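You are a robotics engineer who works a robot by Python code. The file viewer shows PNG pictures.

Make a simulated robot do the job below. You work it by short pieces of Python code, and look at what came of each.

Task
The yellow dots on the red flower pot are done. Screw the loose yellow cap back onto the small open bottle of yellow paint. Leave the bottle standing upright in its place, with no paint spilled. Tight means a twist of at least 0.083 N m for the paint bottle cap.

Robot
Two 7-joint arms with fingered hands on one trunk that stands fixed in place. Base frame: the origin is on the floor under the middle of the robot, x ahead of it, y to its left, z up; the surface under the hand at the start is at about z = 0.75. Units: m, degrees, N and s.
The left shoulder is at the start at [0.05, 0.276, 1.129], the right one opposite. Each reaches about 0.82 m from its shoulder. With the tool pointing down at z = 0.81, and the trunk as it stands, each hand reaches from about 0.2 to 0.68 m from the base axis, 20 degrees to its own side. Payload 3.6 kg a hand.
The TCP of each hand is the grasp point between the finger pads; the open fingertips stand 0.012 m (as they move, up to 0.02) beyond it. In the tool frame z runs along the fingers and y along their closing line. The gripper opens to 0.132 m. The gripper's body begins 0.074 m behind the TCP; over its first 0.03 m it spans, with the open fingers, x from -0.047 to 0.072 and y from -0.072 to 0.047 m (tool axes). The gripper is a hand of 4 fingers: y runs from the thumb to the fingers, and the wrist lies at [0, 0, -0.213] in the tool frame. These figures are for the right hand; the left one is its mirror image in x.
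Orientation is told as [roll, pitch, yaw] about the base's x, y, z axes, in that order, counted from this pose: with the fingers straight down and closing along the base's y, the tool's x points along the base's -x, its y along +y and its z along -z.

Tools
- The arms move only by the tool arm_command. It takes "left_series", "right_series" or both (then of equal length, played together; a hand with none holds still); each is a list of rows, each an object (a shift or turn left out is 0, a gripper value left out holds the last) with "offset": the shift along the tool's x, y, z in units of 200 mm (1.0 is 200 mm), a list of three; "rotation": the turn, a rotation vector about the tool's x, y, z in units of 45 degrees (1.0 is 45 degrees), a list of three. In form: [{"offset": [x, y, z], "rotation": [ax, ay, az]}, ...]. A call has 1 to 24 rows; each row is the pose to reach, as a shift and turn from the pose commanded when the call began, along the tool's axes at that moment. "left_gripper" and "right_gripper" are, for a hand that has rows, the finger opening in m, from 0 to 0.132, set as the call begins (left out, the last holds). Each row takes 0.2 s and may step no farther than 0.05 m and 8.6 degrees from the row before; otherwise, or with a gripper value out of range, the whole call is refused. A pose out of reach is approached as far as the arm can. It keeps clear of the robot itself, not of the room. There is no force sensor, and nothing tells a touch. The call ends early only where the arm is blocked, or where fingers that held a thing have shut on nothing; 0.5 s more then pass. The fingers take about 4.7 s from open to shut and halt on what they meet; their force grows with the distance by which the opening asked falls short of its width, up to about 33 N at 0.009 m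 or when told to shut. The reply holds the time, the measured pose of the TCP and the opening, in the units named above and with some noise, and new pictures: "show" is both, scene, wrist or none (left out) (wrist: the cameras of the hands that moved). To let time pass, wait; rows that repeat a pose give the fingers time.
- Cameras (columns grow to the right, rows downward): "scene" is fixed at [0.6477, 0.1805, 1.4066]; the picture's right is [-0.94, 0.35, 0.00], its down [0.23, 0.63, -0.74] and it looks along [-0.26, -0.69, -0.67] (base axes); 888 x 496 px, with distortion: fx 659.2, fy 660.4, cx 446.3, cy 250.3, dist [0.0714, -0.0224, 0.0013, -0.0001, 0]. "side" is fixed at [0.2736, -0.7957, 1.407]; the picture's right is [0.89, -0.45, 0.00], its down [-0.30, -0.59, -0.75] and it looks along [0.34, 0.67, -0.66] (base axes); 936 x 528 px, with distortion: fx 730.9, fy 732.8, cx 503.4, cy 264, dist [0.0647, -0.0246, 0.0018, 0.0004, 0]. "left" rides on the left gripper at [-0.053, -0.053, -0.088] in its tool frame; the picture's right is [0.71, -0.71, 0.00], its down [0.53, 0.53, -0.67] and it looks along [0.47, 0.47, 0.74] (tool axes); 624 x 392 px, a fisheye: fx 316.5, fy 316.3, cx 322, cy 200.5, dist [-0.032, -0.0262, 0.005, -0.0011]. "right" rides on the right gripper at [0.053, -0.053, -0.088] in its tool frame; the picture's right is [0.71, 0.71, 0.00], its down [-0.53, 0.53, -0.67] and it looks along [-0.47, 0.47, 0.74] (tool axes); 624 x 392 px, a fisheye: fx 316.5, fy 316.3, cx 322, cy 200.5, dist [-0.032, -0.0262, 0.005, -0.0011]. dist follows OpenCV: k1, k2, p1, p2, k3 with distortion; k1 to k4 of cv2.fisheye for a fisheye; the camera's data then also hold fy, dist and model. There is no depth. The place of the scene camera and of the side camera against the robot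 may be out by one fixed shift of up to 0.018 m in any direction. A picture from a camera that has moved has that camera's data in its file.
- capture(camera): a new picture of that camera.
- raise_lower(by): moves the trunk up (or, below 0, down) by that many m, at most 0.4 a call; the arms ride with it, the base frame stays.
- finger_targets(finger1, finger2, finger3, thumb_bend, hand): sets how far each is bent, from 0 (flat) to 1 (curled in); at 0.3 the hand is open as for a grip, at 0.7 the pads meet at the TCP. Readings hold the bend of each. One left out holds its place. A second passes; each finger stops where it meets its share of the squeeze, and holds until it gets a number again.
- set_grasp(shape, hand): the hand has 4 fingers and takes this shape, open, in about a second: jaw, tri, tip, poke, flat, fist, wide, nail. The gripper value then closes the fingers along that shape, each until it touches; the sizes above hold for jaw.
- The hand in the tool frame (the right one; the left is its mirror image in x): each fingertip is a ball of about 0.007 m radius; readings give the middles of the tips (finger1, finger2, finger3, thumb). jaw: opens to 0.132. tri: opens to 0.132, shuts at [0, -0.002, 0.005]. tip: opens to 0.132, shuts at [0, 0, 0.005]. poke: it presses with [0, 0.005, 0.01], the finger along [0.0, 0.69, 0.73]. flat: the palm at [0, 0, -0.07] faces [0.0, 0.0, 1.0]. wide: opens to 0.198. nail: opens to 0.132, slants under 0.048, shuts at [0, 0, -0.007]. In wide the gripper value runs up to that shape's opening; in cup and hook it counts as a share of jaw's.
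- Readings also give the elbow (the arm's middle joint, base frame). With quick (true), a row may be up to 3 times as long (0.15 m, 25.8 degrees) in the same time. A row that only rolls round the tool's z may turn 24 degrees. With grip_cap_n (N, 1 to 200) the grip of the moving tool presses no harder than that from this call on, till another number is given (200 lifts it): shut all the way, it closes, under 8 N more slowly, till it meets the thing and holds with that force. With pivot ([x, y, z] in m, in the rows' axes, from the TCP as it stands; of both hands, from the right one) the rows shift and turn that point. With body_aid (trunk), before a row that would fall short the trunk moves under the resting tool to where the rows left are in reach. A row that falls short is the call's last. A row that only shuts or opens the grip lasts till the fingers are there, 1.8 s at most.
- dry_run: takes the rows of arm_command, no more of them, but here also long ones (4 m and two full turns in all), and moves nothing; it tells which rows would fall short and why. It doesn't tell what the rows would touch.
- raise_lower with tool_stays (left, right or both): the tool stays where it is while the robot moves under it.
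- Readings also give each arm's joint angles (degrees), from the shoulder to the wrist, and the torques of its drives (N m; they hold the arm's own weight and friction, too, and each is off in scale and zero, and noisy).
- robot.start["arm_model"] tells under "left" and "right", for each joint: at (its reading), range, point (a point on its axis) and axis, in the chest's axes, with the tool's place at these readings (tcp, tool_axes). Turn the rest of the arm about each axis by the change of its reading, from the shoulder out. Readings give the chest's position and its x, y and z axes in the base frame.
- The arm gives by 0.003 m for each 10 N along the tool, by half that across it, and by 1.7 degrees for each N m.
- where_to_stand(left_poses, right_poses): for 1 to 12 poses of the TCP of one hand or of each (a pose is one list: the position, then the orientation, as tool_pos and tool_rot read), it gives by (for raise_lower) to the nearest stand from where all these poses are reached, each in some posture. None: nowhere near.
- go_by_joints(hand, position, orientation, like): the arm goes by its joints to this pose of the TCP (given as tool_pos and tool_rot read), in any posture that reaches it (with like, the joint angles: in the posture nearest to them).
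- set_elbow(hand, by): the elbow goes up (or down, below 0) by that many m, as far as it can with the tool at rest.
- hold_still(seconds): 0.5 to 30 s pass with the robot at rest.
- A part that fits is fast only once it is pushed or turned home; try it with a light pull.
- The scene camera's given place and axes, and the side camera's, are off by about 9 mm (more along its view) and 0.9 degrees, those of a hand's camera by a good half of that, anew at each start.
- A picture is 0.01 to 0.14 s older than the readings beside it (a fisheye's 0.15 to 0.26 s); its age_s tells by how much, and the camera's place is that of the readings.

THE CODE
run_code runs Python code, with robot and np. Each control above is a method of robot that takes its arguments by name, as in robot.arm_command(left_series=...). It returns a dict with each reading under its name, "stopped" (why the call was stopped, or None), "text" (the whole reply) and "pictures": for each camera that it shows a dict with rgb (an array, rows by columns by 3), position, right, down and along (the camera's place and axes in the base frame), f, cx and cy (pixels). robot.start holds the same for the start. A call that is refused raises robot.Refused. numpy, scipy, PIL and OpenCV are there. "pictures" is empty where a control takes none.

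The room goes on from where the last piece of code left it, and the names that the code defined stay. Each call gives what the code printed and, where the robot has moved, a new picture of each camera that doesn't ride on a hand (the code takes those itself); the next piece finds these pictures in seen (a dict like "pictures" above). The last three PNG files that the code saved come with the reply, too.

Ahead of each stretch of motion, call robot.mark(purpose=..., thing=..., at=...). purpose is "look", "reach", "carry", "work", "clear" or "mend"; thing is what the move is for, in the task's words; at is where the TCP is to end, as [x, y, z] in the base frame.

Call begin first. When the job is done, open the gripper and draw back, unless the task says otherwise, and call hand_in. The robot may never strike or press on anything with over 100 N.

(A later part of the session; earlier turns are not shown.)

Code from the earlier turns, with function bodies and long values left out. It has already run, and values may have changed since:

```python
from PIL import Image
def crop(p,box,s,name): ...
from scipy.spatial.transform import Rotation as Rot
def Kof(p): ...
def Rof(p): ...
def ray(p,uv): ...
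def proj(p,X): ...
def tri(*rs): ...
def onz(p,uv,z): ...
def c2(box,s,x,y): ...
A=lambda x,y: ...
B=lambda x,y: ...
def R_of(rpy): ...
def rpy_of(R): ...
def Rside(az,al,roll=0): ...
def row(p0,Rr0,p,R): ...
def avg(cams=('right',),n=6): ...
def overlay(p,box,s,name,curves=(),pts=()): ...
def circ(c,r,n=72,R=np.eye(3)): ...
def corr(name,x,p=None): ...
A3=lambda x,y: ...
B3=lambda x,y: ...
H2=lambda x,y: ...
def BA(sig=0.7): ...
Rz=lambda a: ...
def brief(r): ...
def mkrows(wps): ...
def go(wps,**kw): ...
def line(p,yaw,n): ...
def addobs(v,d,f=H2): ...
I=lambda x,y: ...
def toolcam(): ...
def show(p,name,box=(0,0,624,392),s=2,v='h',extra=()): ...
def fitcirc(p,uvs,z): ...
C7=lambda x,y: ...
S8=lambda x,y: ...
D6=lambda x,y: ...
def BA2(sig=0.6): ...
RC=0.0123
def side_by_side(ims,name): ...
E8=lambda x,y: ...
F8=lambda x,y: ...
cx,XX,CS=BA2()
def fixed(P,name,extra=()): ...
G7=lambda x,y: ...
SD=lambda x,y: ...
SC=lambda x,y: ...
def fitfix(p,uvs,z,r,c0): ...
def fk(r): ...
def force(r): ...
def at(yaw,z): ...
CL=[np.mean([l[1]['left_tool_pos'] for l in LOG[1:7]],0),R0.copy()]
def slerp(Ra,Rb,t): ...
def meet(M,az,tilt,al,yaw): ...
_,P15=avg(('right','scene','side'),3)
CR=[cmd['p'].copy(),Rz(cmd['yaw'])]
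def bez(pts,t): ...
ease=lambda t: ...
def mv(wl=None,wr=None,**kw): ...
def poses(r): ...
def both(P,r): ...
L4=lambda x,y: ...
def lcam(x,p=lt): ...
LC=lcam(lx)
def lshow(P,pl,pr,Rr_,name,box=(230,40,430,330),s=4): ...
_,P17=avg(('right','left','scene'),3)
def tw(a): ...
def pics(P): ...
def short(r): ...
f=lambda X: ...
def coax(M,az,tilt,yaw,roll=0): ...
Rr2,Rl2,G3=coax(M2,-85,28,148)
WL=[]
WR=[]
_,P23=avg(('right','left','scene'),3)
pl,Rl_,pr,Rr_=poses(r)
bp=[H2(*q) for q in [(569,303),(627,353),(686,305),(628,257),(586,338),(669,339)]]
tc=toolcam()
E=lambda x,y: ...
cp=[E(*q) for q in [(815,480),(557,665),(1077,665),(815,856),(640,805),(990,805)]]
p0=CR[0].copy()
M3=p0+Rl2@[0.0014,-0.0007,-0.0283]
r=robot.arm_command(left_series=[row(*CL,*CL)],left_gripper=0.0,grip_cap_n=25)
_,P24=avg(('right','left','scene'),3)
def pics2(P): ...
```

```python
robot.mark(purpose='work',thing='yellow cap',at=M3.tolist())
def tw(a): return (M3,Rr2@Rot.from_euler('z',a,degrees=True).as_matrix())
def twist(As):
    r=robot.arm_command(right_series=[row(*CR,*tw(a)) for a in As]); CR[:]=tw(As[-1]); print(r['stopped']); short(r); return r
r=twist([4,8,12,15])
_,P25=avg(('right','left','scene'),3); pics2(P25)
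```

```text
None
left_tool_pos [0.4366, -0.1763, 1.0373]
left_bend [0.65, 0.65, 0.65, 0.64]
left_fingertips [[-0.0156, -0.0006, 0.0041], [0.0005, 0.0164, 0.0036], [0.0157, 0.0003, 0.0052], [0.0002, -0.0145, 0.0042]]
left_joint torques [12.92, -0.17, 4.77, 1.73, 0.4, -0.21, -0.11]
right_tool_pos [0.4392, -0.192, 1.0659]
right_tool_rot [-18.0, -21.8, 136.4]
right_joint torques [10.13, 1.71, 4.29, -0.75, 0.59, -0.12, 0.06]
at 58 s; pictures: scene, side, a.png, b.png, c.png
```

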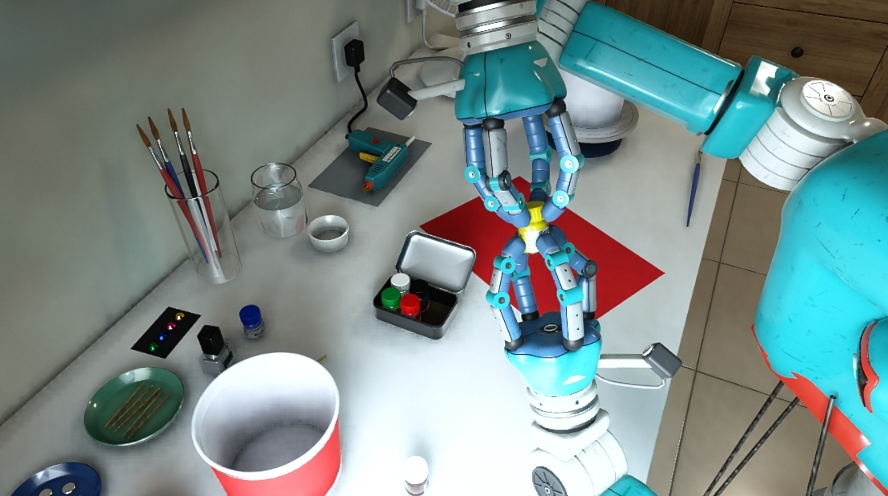

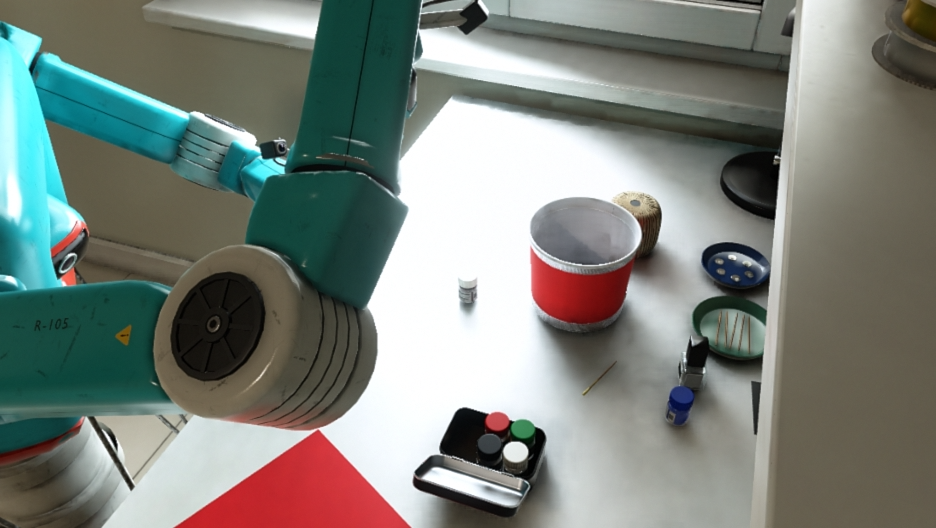

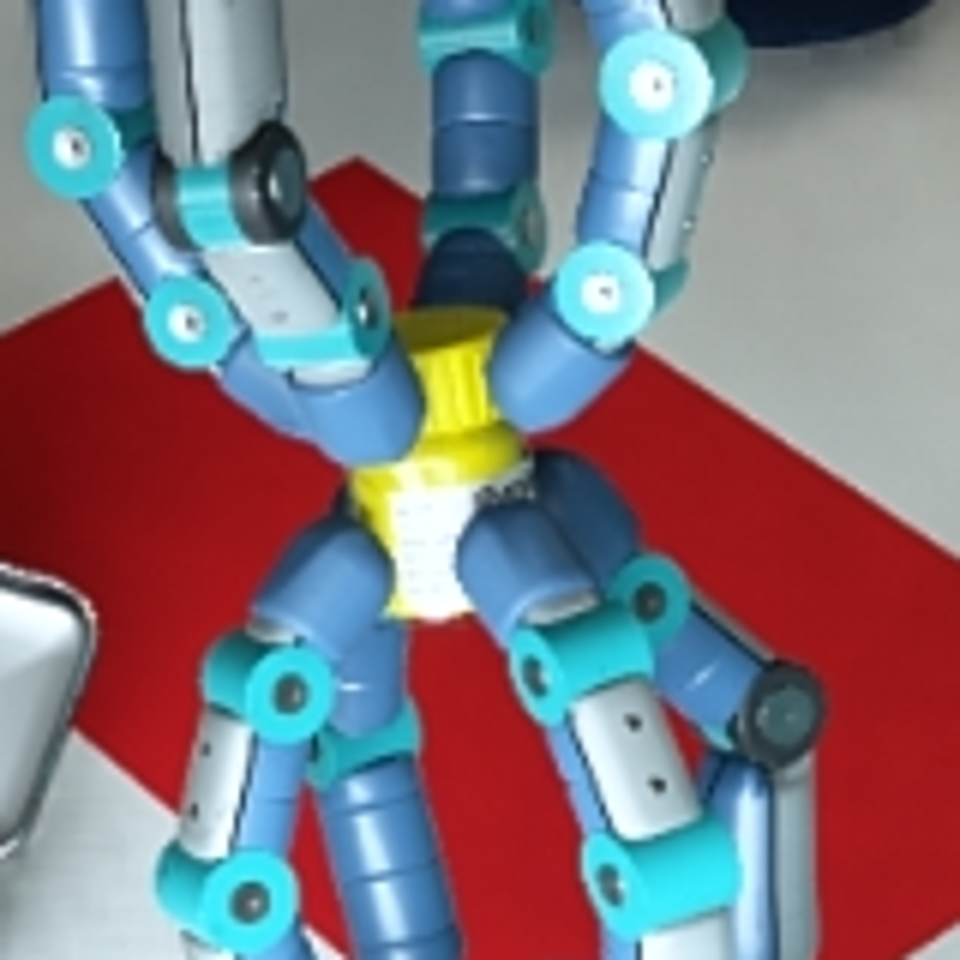

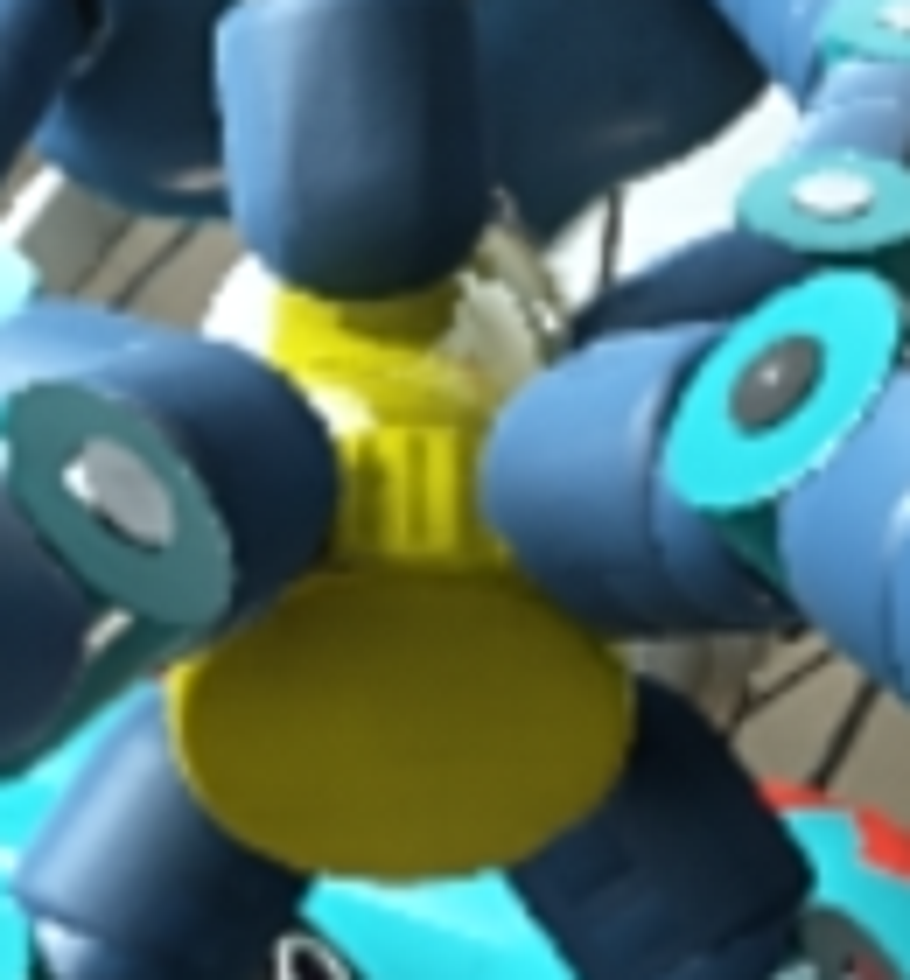

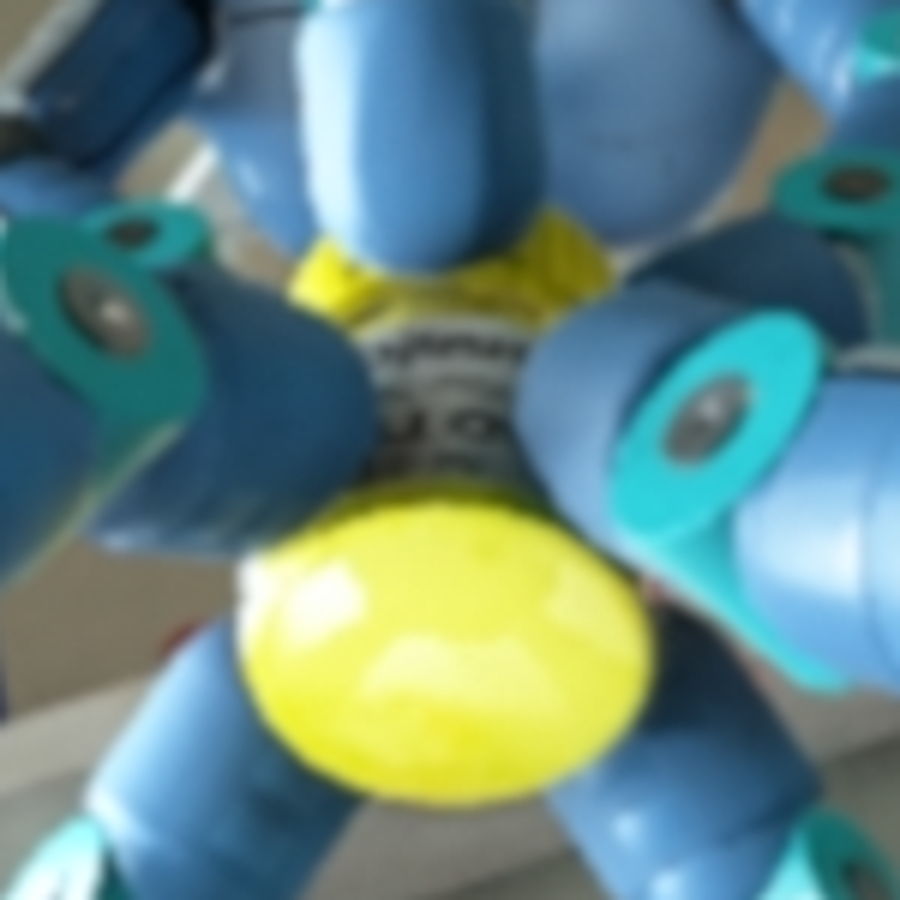

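```python
r=twist([19,24,28])
_,P26=avg(('right','left','scene'),3); pics2(P26)
```

```text
None
left_tool_pos [0.4383, -0.1763, 1.0373]
left_bend [0.65, 0.65, 0.65, 0.64]
left_fingertips [[-0.0156, -0.0006, 0.0041], [0.0005, 0.0164, 0.0036], [0.0157, 0.0003, 0.0052], [0.0002, -0.0145, 0.0042]]
left_joint torques [12.35, 0.69, 4.45, 2.11, 0.09, -0.23, -0.32]
right_tool_pos [0.4395, -0.1917, 1.0666]
right_tool_rot [-12.9, -25.2, 123.5]
right_joint torques [9.3, 3.03, 4.66, -1.18, 0.49, -0.31, 0.21]
at 59 s; pictures: scene, side, a.png, b.png, c.png
```

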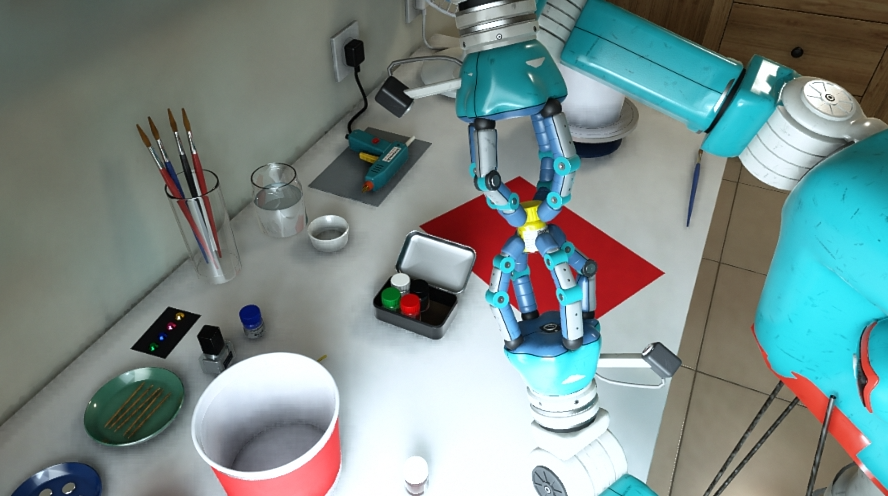

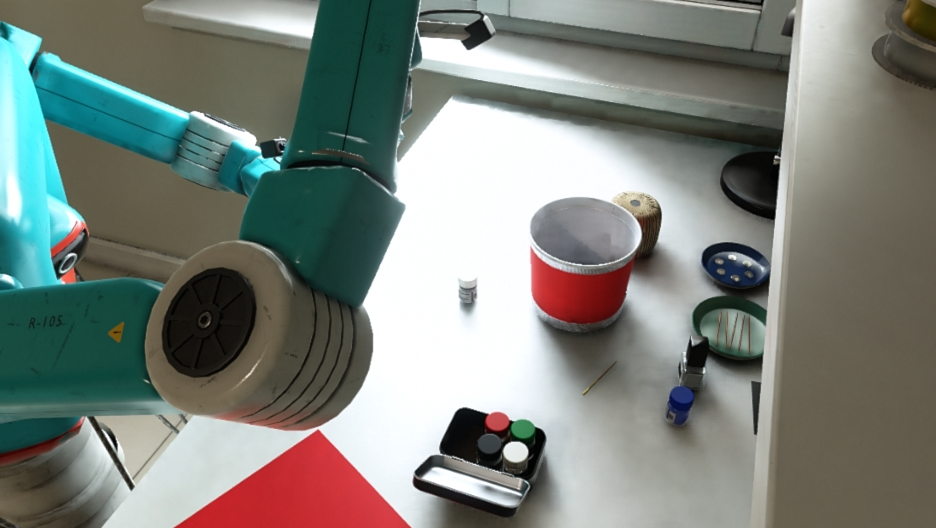

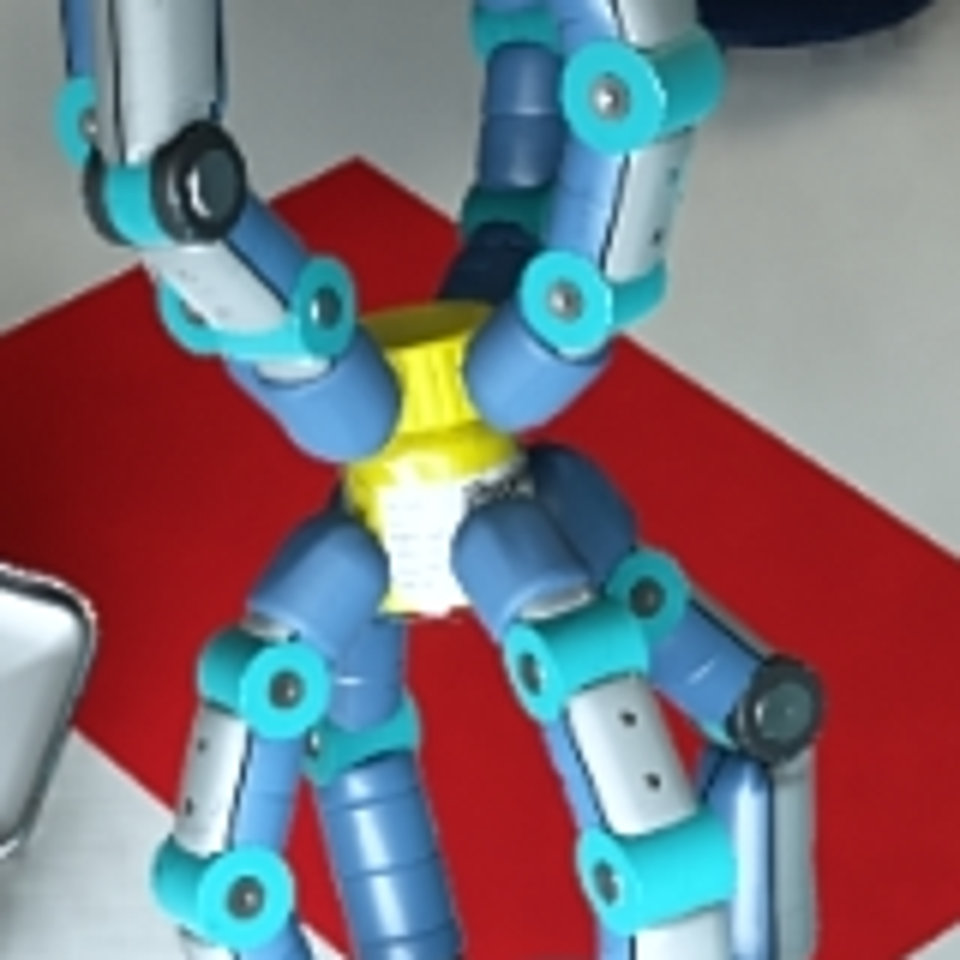

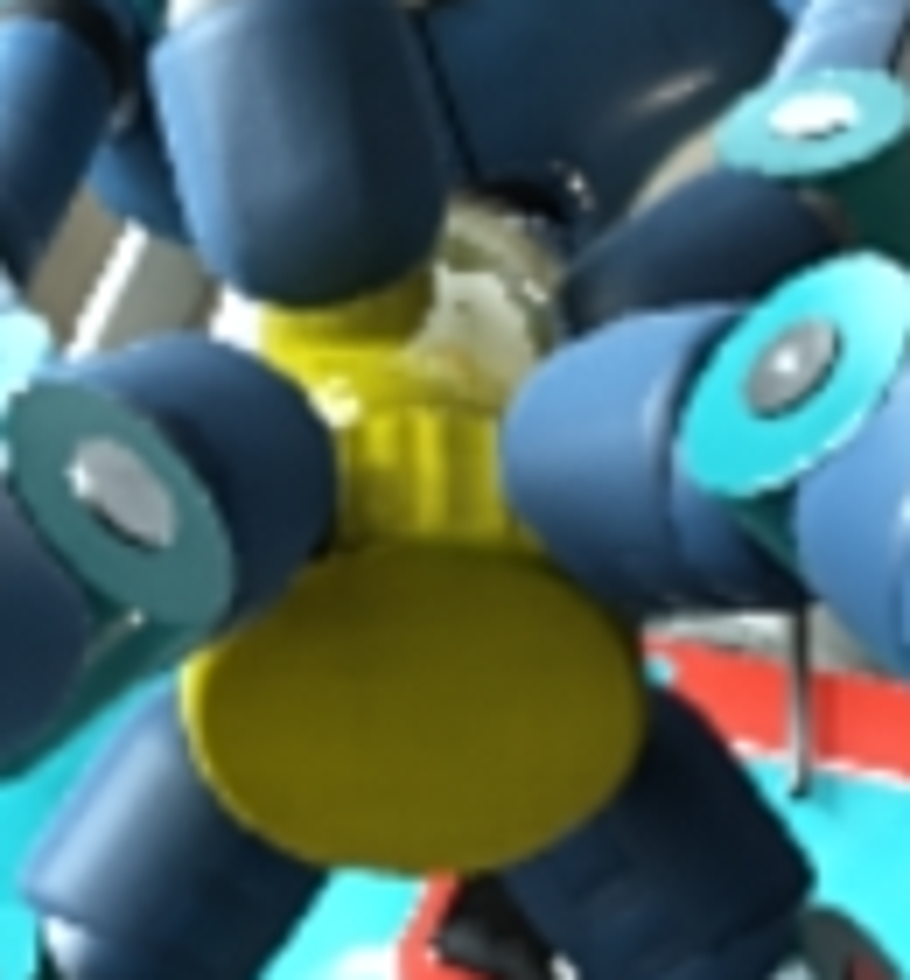

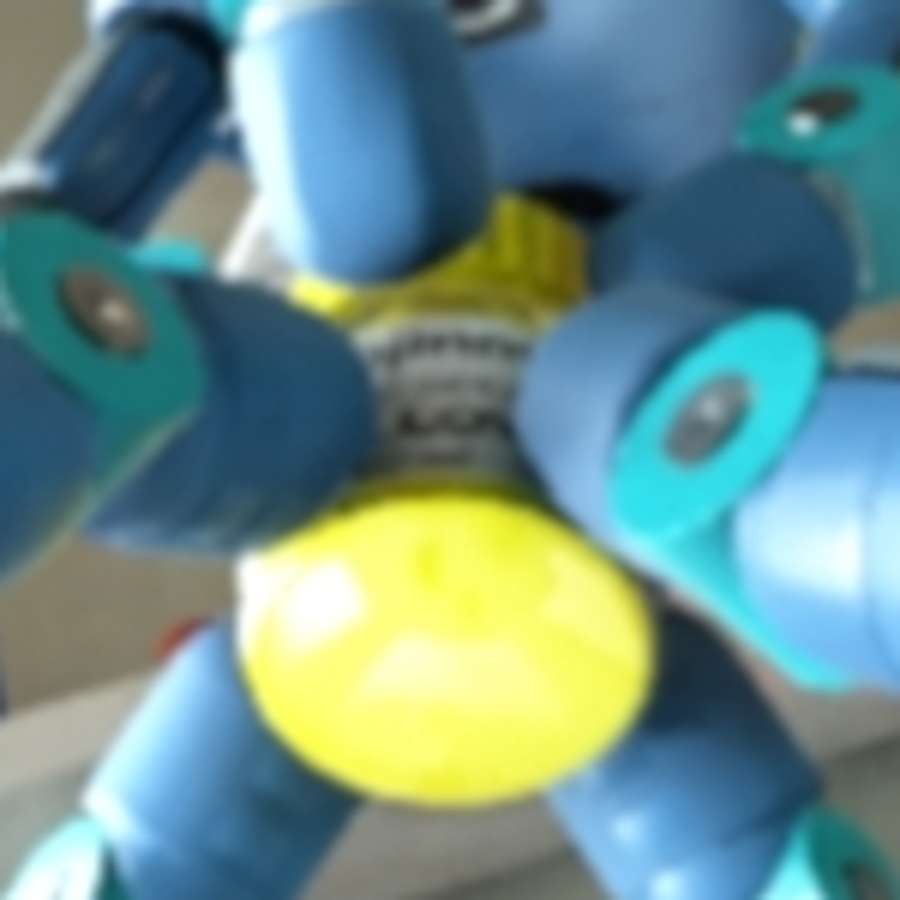

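```python
home=np.array([0.6210,-0.4488,0.7865])
a0=M3-Rr2[:,2]*0.028; Rs=CR[1].copy(); Re=Rz(122)
wr=[(M3-Rr2[:,2]*0.010,Rs),(a0,Rs)]
for t in [0.09,0.18,0.27,0.36,0.44,0.52,0.60,0.68,0.755,0.825,0.885,0.935,0.975,1.0]:
    wr.append((bez([a0,[0.465,-0.28,1.115],[0.621,-0.449,0.97],np.r_[home[:2],0.795]],t),slerp(Rs,Re,t/0.755)))
print(max(np.linalg.norm(a[0]-b_[0]) for a,b_ in zip(wr,wr[1:])))
print(np.array([Rl2.T@(q[0]+q[1][:,2]*0.037-CL[0]) for q in wr[:7]]))
d=robot.dry_run(right_series=[row(*CR,*q) for q in wr])['text'];print(d)
if d.startswith('every'):
    robot.mark(purpose='clear',thing='bottle of yellow paint',at=CL[0].tolist())
    r=robot.arm_command(left_series=[row(*CL,*CL)],left_gripper=0.048); short(r); print(r['left_opening'],r['right_opening'])
    assert r['left_opening']>0.038
    robot.mark(purpose='carry',thing='bottle of yellow paint',at=home.tolist())
    r=mv(None,wr)
    _,P27=avg(('right','scene','side'),3)
    ex=[(circ(np.r_[XX['mouth'][:2],0.788],RC),'red'),(circ(np.r_[XX['mouth'][:2],0.7505],0.0125),'cyan')]
    overlay(P27['right'],(265,100,395,240),7,'b.png'); fixed(P27,'c.png',extra=ex)
```

```text
0.04264143702157126
[[ 0.0014 -0.0007  0.0082]
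 [ 0.0014 -0.0007  0.0262]
 [ 0.0228  0.0069  0.0391]
 [ 0.0512  0.0192  0.0473]
 [ 0.0851  0.0353  0.0507]
 [ 0.1232  0.0539  0.0492]
 [ 0.1594  0.0716  0.0438]]
every row is in reach
right fingertips at the last pose, as now bent (base frame): [[0.63, -0.462, 0.79], [0.608, -0.456, 0.791], [0.613, -0.435, 0.791], [0.635, -0.44, 0.791]]
left_tool_pos [0.4386, -0.1759, 1.0388]
left_bend [0.56, 0.56, 0.56, 0.55]
left_fingertips [[-0.0301, 0.0, 0.0051], [0.0002, 0.0311, 0.0049], [0.0304, 0.0004, 0.0053], [0.0, -0.031, 0.0044]]
left_joint torques [13.42, -0.56, 3.8, 2.85, -0.06, -0.32, 0.03]
right_tool_pos [0.4393, -0.1921, 1.0669]
right_tool_rot [-12.7, -25.4, 122.9]
right_joint torques [9.67, 1.91, 4.45, -1.02, 0.12, -0.49, 0.0]
0.0481 0.0218
stopped None cmdL [ 0.4386 -0.1743  1.0364] [180. -28.  95.] cmdR [ 0.621  -0.4488  0.795 ] [  0.   0. 122.]
t: 64.5
left_tool_pos: [0.4387, -0.1758, 1.0384]
left_tool_rot: [-180.0, -28.3, 94.9]
left_opening: 0.0481
left_shape: jaw
left_bend: [0.56, 0.56, 0.56, 0.55]
left_fingertips: [[-0.0301, 0.0, 0.0051], [0.0002, 0.0311, 0.0049], [0.0304, 0.0004, 0.0053], [0.0, -0.031, 0.0044]]
left_joint angles: [66.9, -1.2, -56.0, 69.8, -138.0, -54.4, -74.3]
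left_joint torques: [13.1, -1.35, 3.6, 2.53, -0.07, -0.35, 0.02]
left_elbow: [0.3169, 0.1911, 0.8282]
right_tool_pos: [0.623, -0.4469, 0.7951]
right_tool_rot: [0.1, 0.1, 122.0]
right_opening: 0.0212
right_shape: jaw
right_bend: [0.64, 0.66, 0.66, 0.63]
right_fingertips: [[0.0166, -0.0008, 0.0046], [-0.0001, 0.0141, 0.004], [-0.0133, -0.0003, 0.0031], [0.0005, -0.0167, 0.0042]]
right_joint angles: [88.7, 56.7, -79.1, 43.6, -81.5, 87.7, -26.9]
right_joint torques: [12.16, 5.09, 3.42, -0.32, -0.05, -0.27, 0.02]
right_elbow: [0.3307, -0.4454, 1.0149]
right joints allow a turn about the tool's z of: [200.0, -140.0]
trunk travel left (down, up): [-0.262, 0.414]
chest position: [0.0284, -0.0004, 0.9842]
chest axes: [[0.9918, 0.0, -0.1276], [0.0, 1.0, 0.0], [0.1276, 0.0, 0.9918]]
at 64 s; pictures: scene, side, b.png, c.png
```

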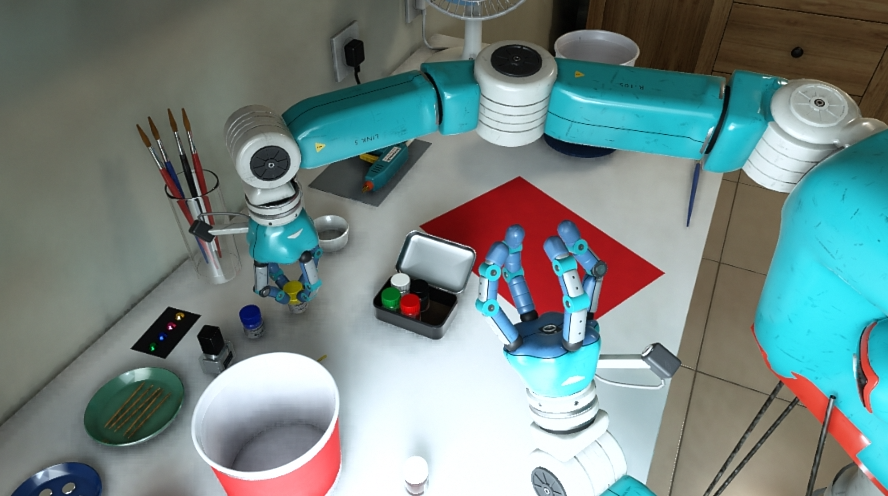

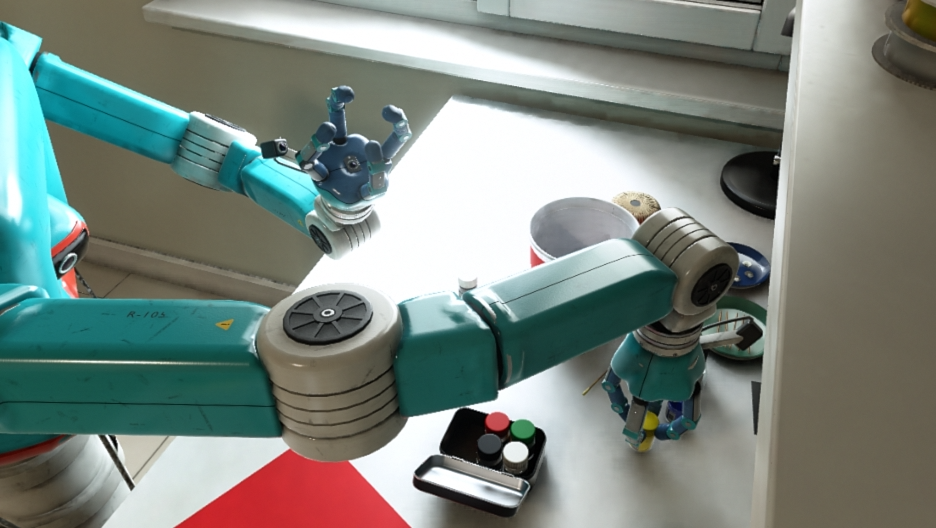

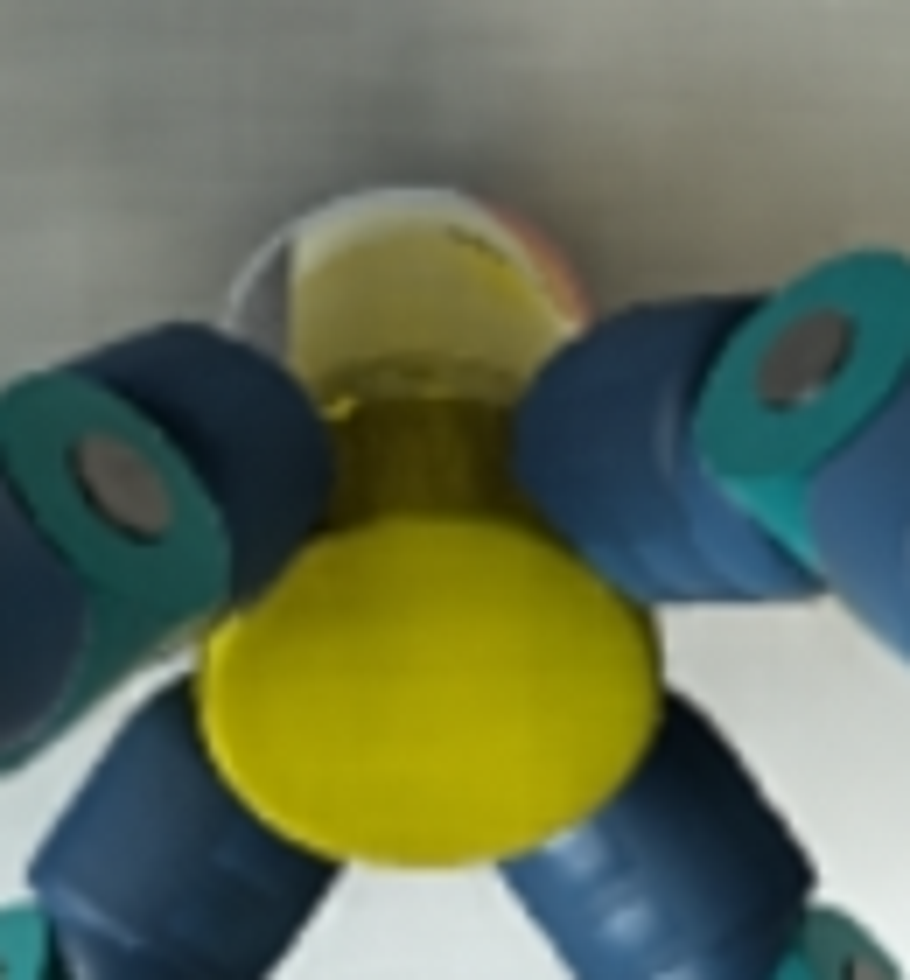

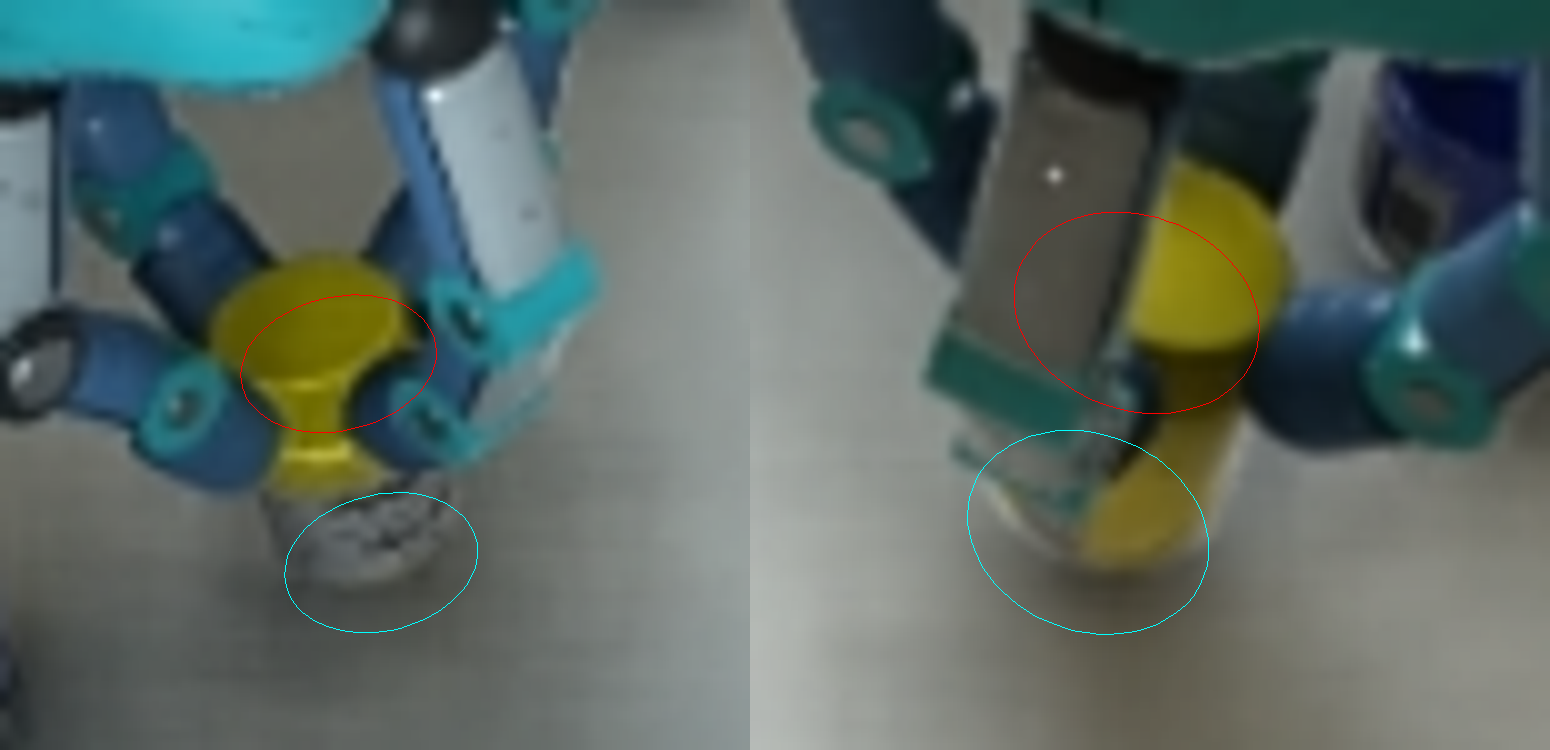

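```python
_,P27b=avg(('right',),8)
def enh(p,g):
    q=dict(p); q['rgb']=(255*(p['rgb']/255.)**g).astype(np.uint8); return q
side_by_side([overlay(enh(P['right'],g_),(285,120,365,230),9,None) for P,g_ in ((P24,1.6),(P25,1.4))],'a.png')
side_by_side([overlay(enh(P['right'],g_),(285,120,365,230),9,None) for P,g_ in ((P26,1.2),(P27b,0.6))],'b.png')
side_by_side([overlay(P['scene'],(508,195,558,260),12,None) for P in (P24,P25,P26)],'c.png')
```

```text
at 64 s; pictures: a.png, b.png, c.png
```

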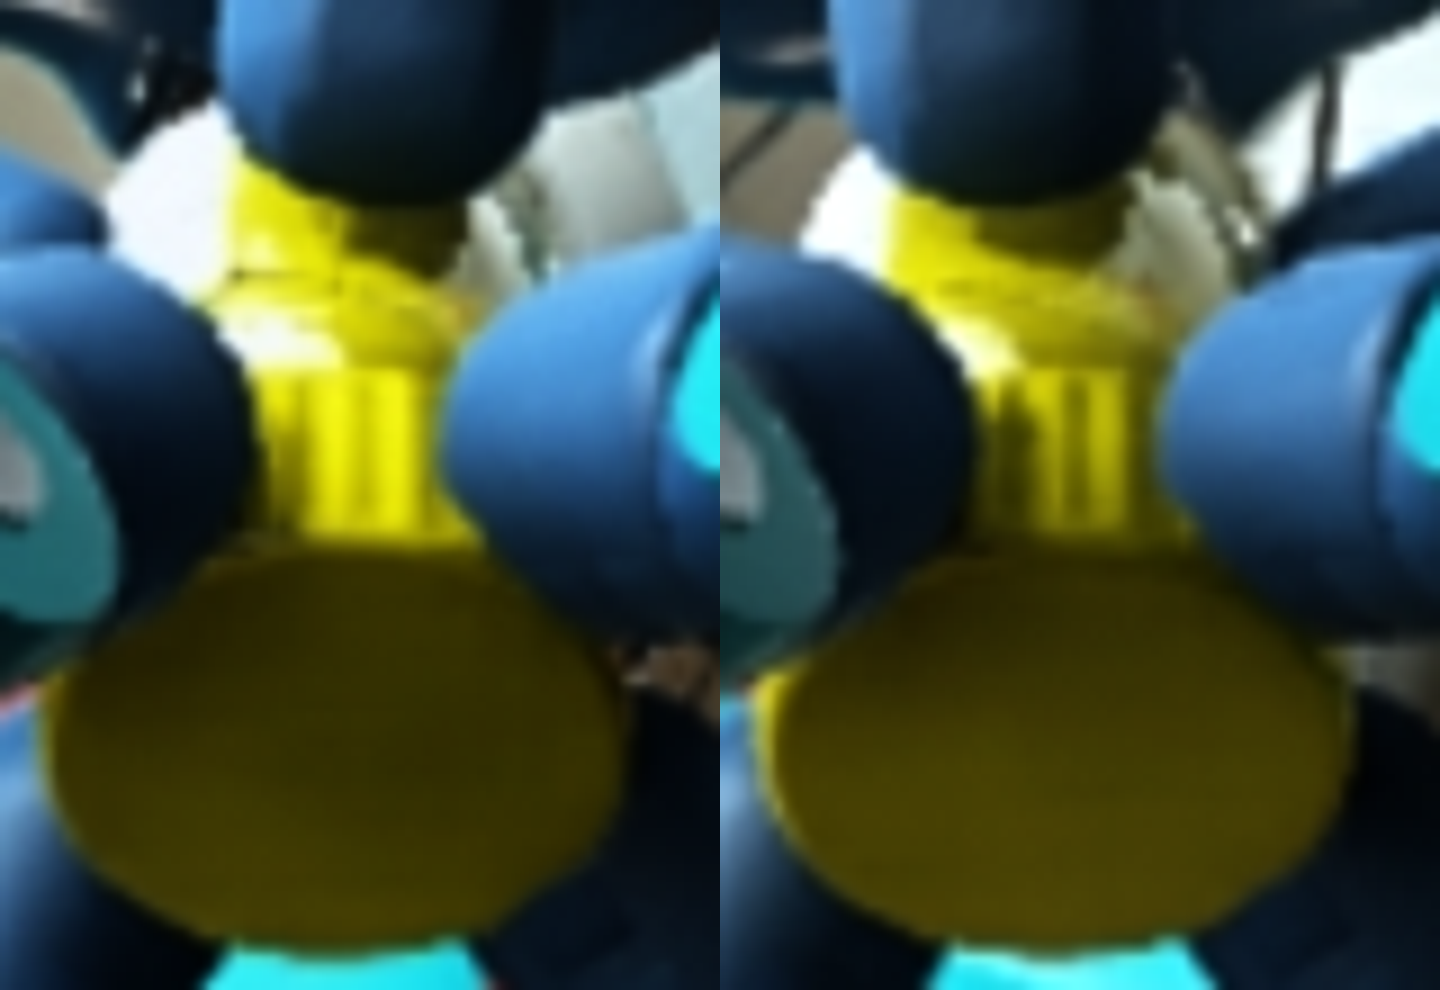

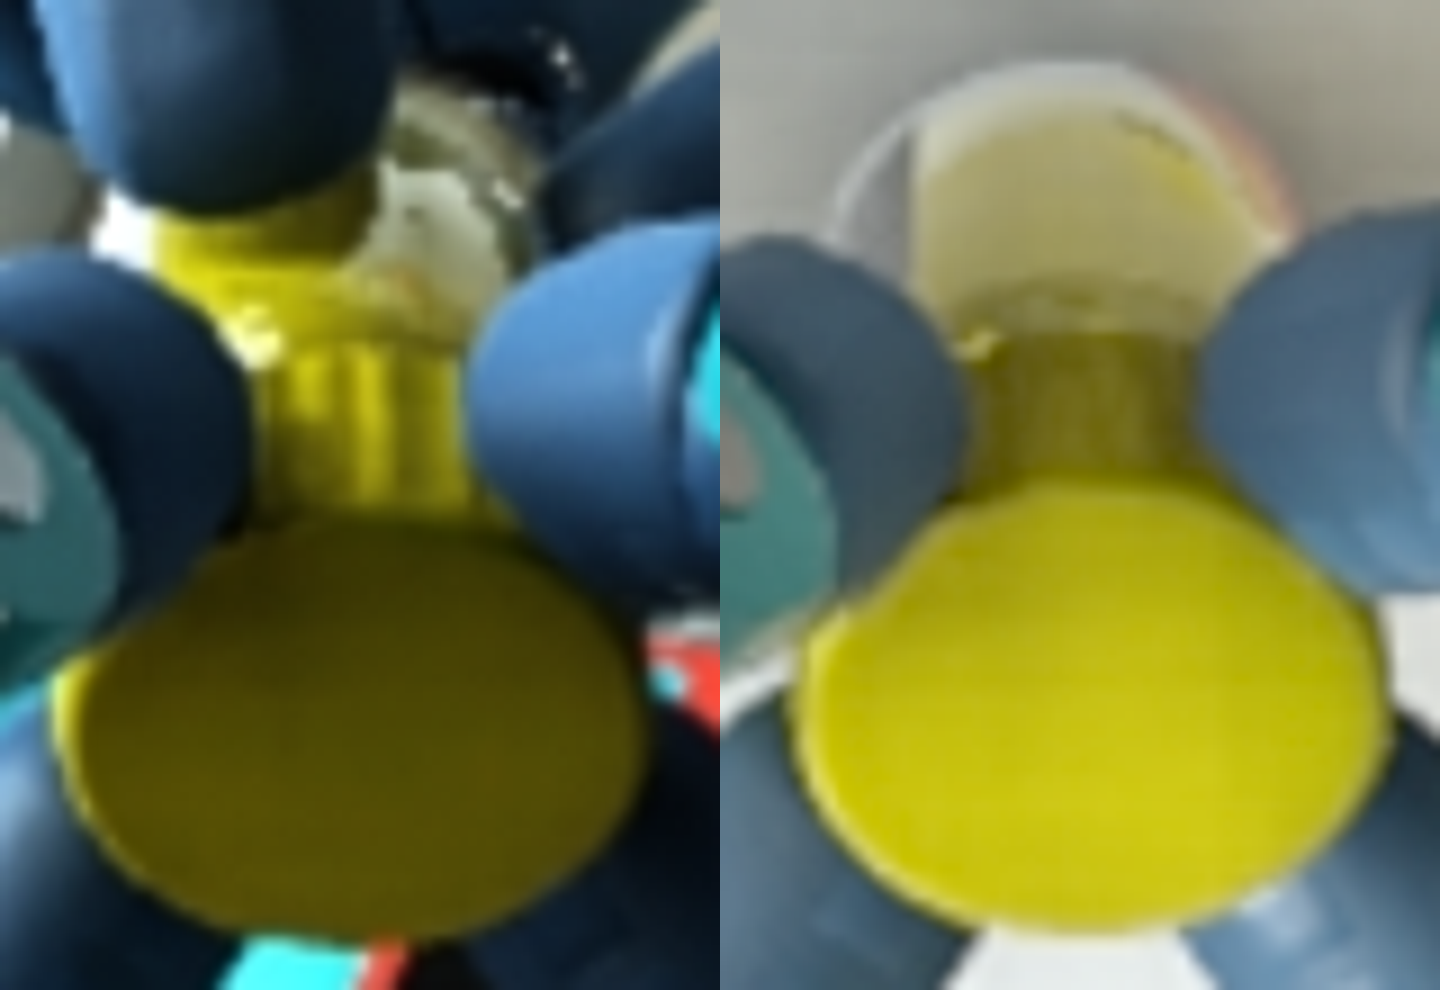

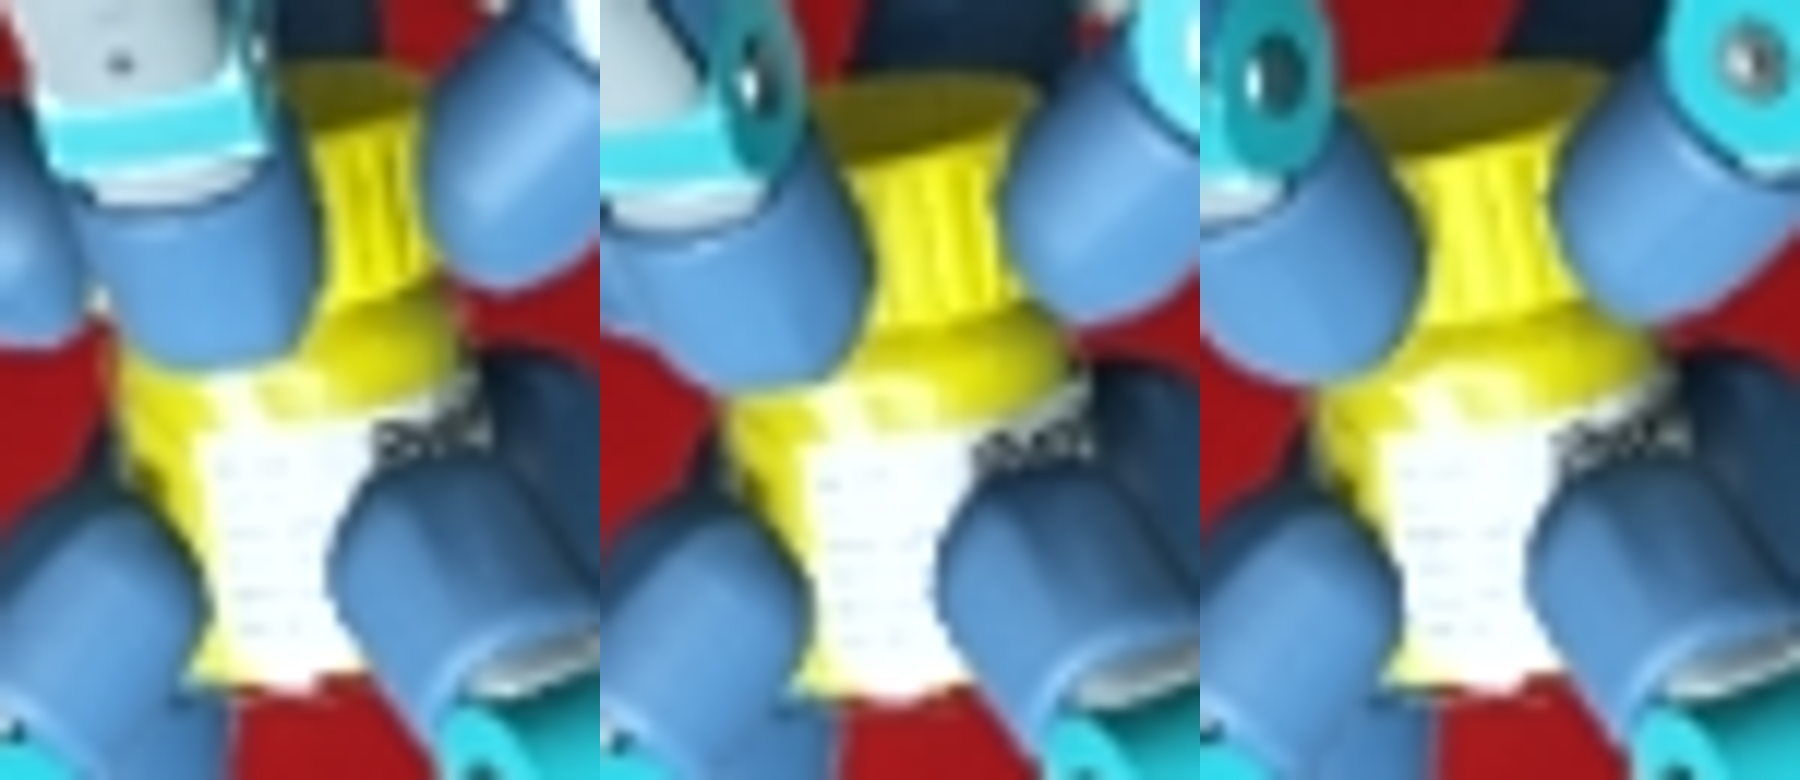

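```python
from scipy.ndimage import map_coordinates, gaussian_filter1d
def prof(p,ucap,v0,v1):
    g_=p['rgb'][:,:,:2].astype(float).mean(2); u=np.linspace(-10,10,201)
    a=np.mean([map_coordinates(g_,[np.full_like(u,v),ucap+u],order=3) for v in np.linspace(v0,v1,12)],0)
    a=a/gaussian_filter1d(a,30)-1; return a/np.abs(a).max()
U=lambda x:285+(x+.5)/9-.5
rowsI=[]
for nm,P_,uc,v0,v1 in [('P15',P15,265+412.5/7-.5,163,175),('P17',P17,265+412.5/7-.5,163,175),('P24',P24,U(332),164,177),('P25',P25,U(335),164,177),('P26',P26,U(352),161,174),('P27',P27b,U(368),160,171)]:
    a=prof(P_['right'],uc,v0,v1); rowsI.append(np.tile(np.repeat(127+120*a,4),(70,1))); rowsI.append(np.zeros((6,804)))
    print(nm,'dark at deg',[round(float(np.degrees((i-100)/10/31.5)),1) for i in range(3,198) if a[i]<a[i-1] and a[i]<a[i+1] and a[i]<-0.1])
Image.fromarray(np.vstack(rowsI).astype(np.uint8)).save('a.png')
```

```text
P15 dark at deg []
P17 dark at deg [-10.9, -2.5, 10.7]
P24 dark at deg []
P25 dark at deg [-8.0, 4.5]
P26 dark at deg [-15.5, -2.4, 10.4]
P27 dark at deg []
at 64 s; pictures: a.png
```

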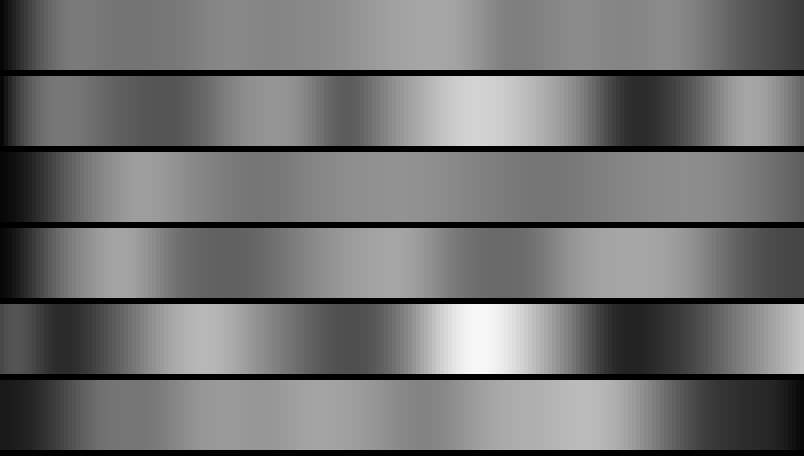

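```python
hp=np.array([0.6192,-0.4500])
r=mv(None,[(np.array([0.620,-0.4495,0.793]),Rz(129)),(np.r_[hp,0.790],Rz(135)),(np.r_[hp,0.7875],Rz(135)),(np.r_[hp,0.7858],Rz(135))]); force(r)
_,P28=avg(('right','scene','side'),3)
overlay(P28['right'],(265,100,395,240),7,'b.png'); fixed(P28,'c.png',extra=ex)
```

```text
stopped None cmdL [ 0.4386 -0.1743  1.0364] [180. -28.  95.] cmdR [ 0.6192 -0.45    0.7858] [  0.   0. 135.]
t: 65.8
left_tool_pos: [0.4383, -0.1757, 1.0385]
left_tool_rot: [-180.0, -28.3, 94.9]
left_opening: 0.0481
left_shape: jaw
left_bend: [0.56, 0.56, 0.56, 0.55]
left_fingertips: [[-0.0301, 0.0, 0.0051], [0.0002, 0.0311, 0.0049], [0.0304, 0.0004, 0.0053], [0.0, -0.031, 0.0044]]
left_joint angles: [66.9, -1.2, -56.0, 69.7, -138.0, -54.4, -74.3]
left_joint torques: [12.93, -1.14, 3.85, 2.6, -0.08, -0.35, 0.04]
left_elbow: [0.3207, 0.191, 0.8287]
right_tool_pos: [0.6186, -0.4498, 0.7872]
right_tool_rot: [0.3, -0.1, 135.1]
right_opening: 0.0216
right_shape: jaw
right_bend: [0.64, 0.66, 0.66, 0.63]
right_fingertips: [[0.0161, 0.0007, 0.0053], [-0.0001, 0.0141, 0.004], [-0.0133, -0.0003, 0.0031], [0.0005, -0.0167, 0.0042]]
right_joint angles: [87.5, 57.3, -78.7, 45.2, -81.9, 86.9, -39.1]
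right_joint torques: [11.09, 4.08, 3.05, -0.24, -0.04, -0.35, -0.02]
right_elbow: [0.3311, -0.449, 1.0135]
right joints allow a turn about the tool's z of: [210.0, -130.0]
trunk travel left (down, up): [-0.262, 0.414]
chest position: [0.028, -0.0003, 0.9843]
chest axes: [[0.9919, 0.0, -0.1272], [0.0, 1.0, -0.0001], [0.1272, 0.0001, 0.9919]]
dtau [-1.25 -1.07 -0.36 -1.28  0.06 -0.07  0.03] force on the thing [ 0.466  -0.243  -2.2411] fk [ 0.6188 -0.4496  0.7886]
at 66 s; pictures: scene, side, b.png, c.png
```

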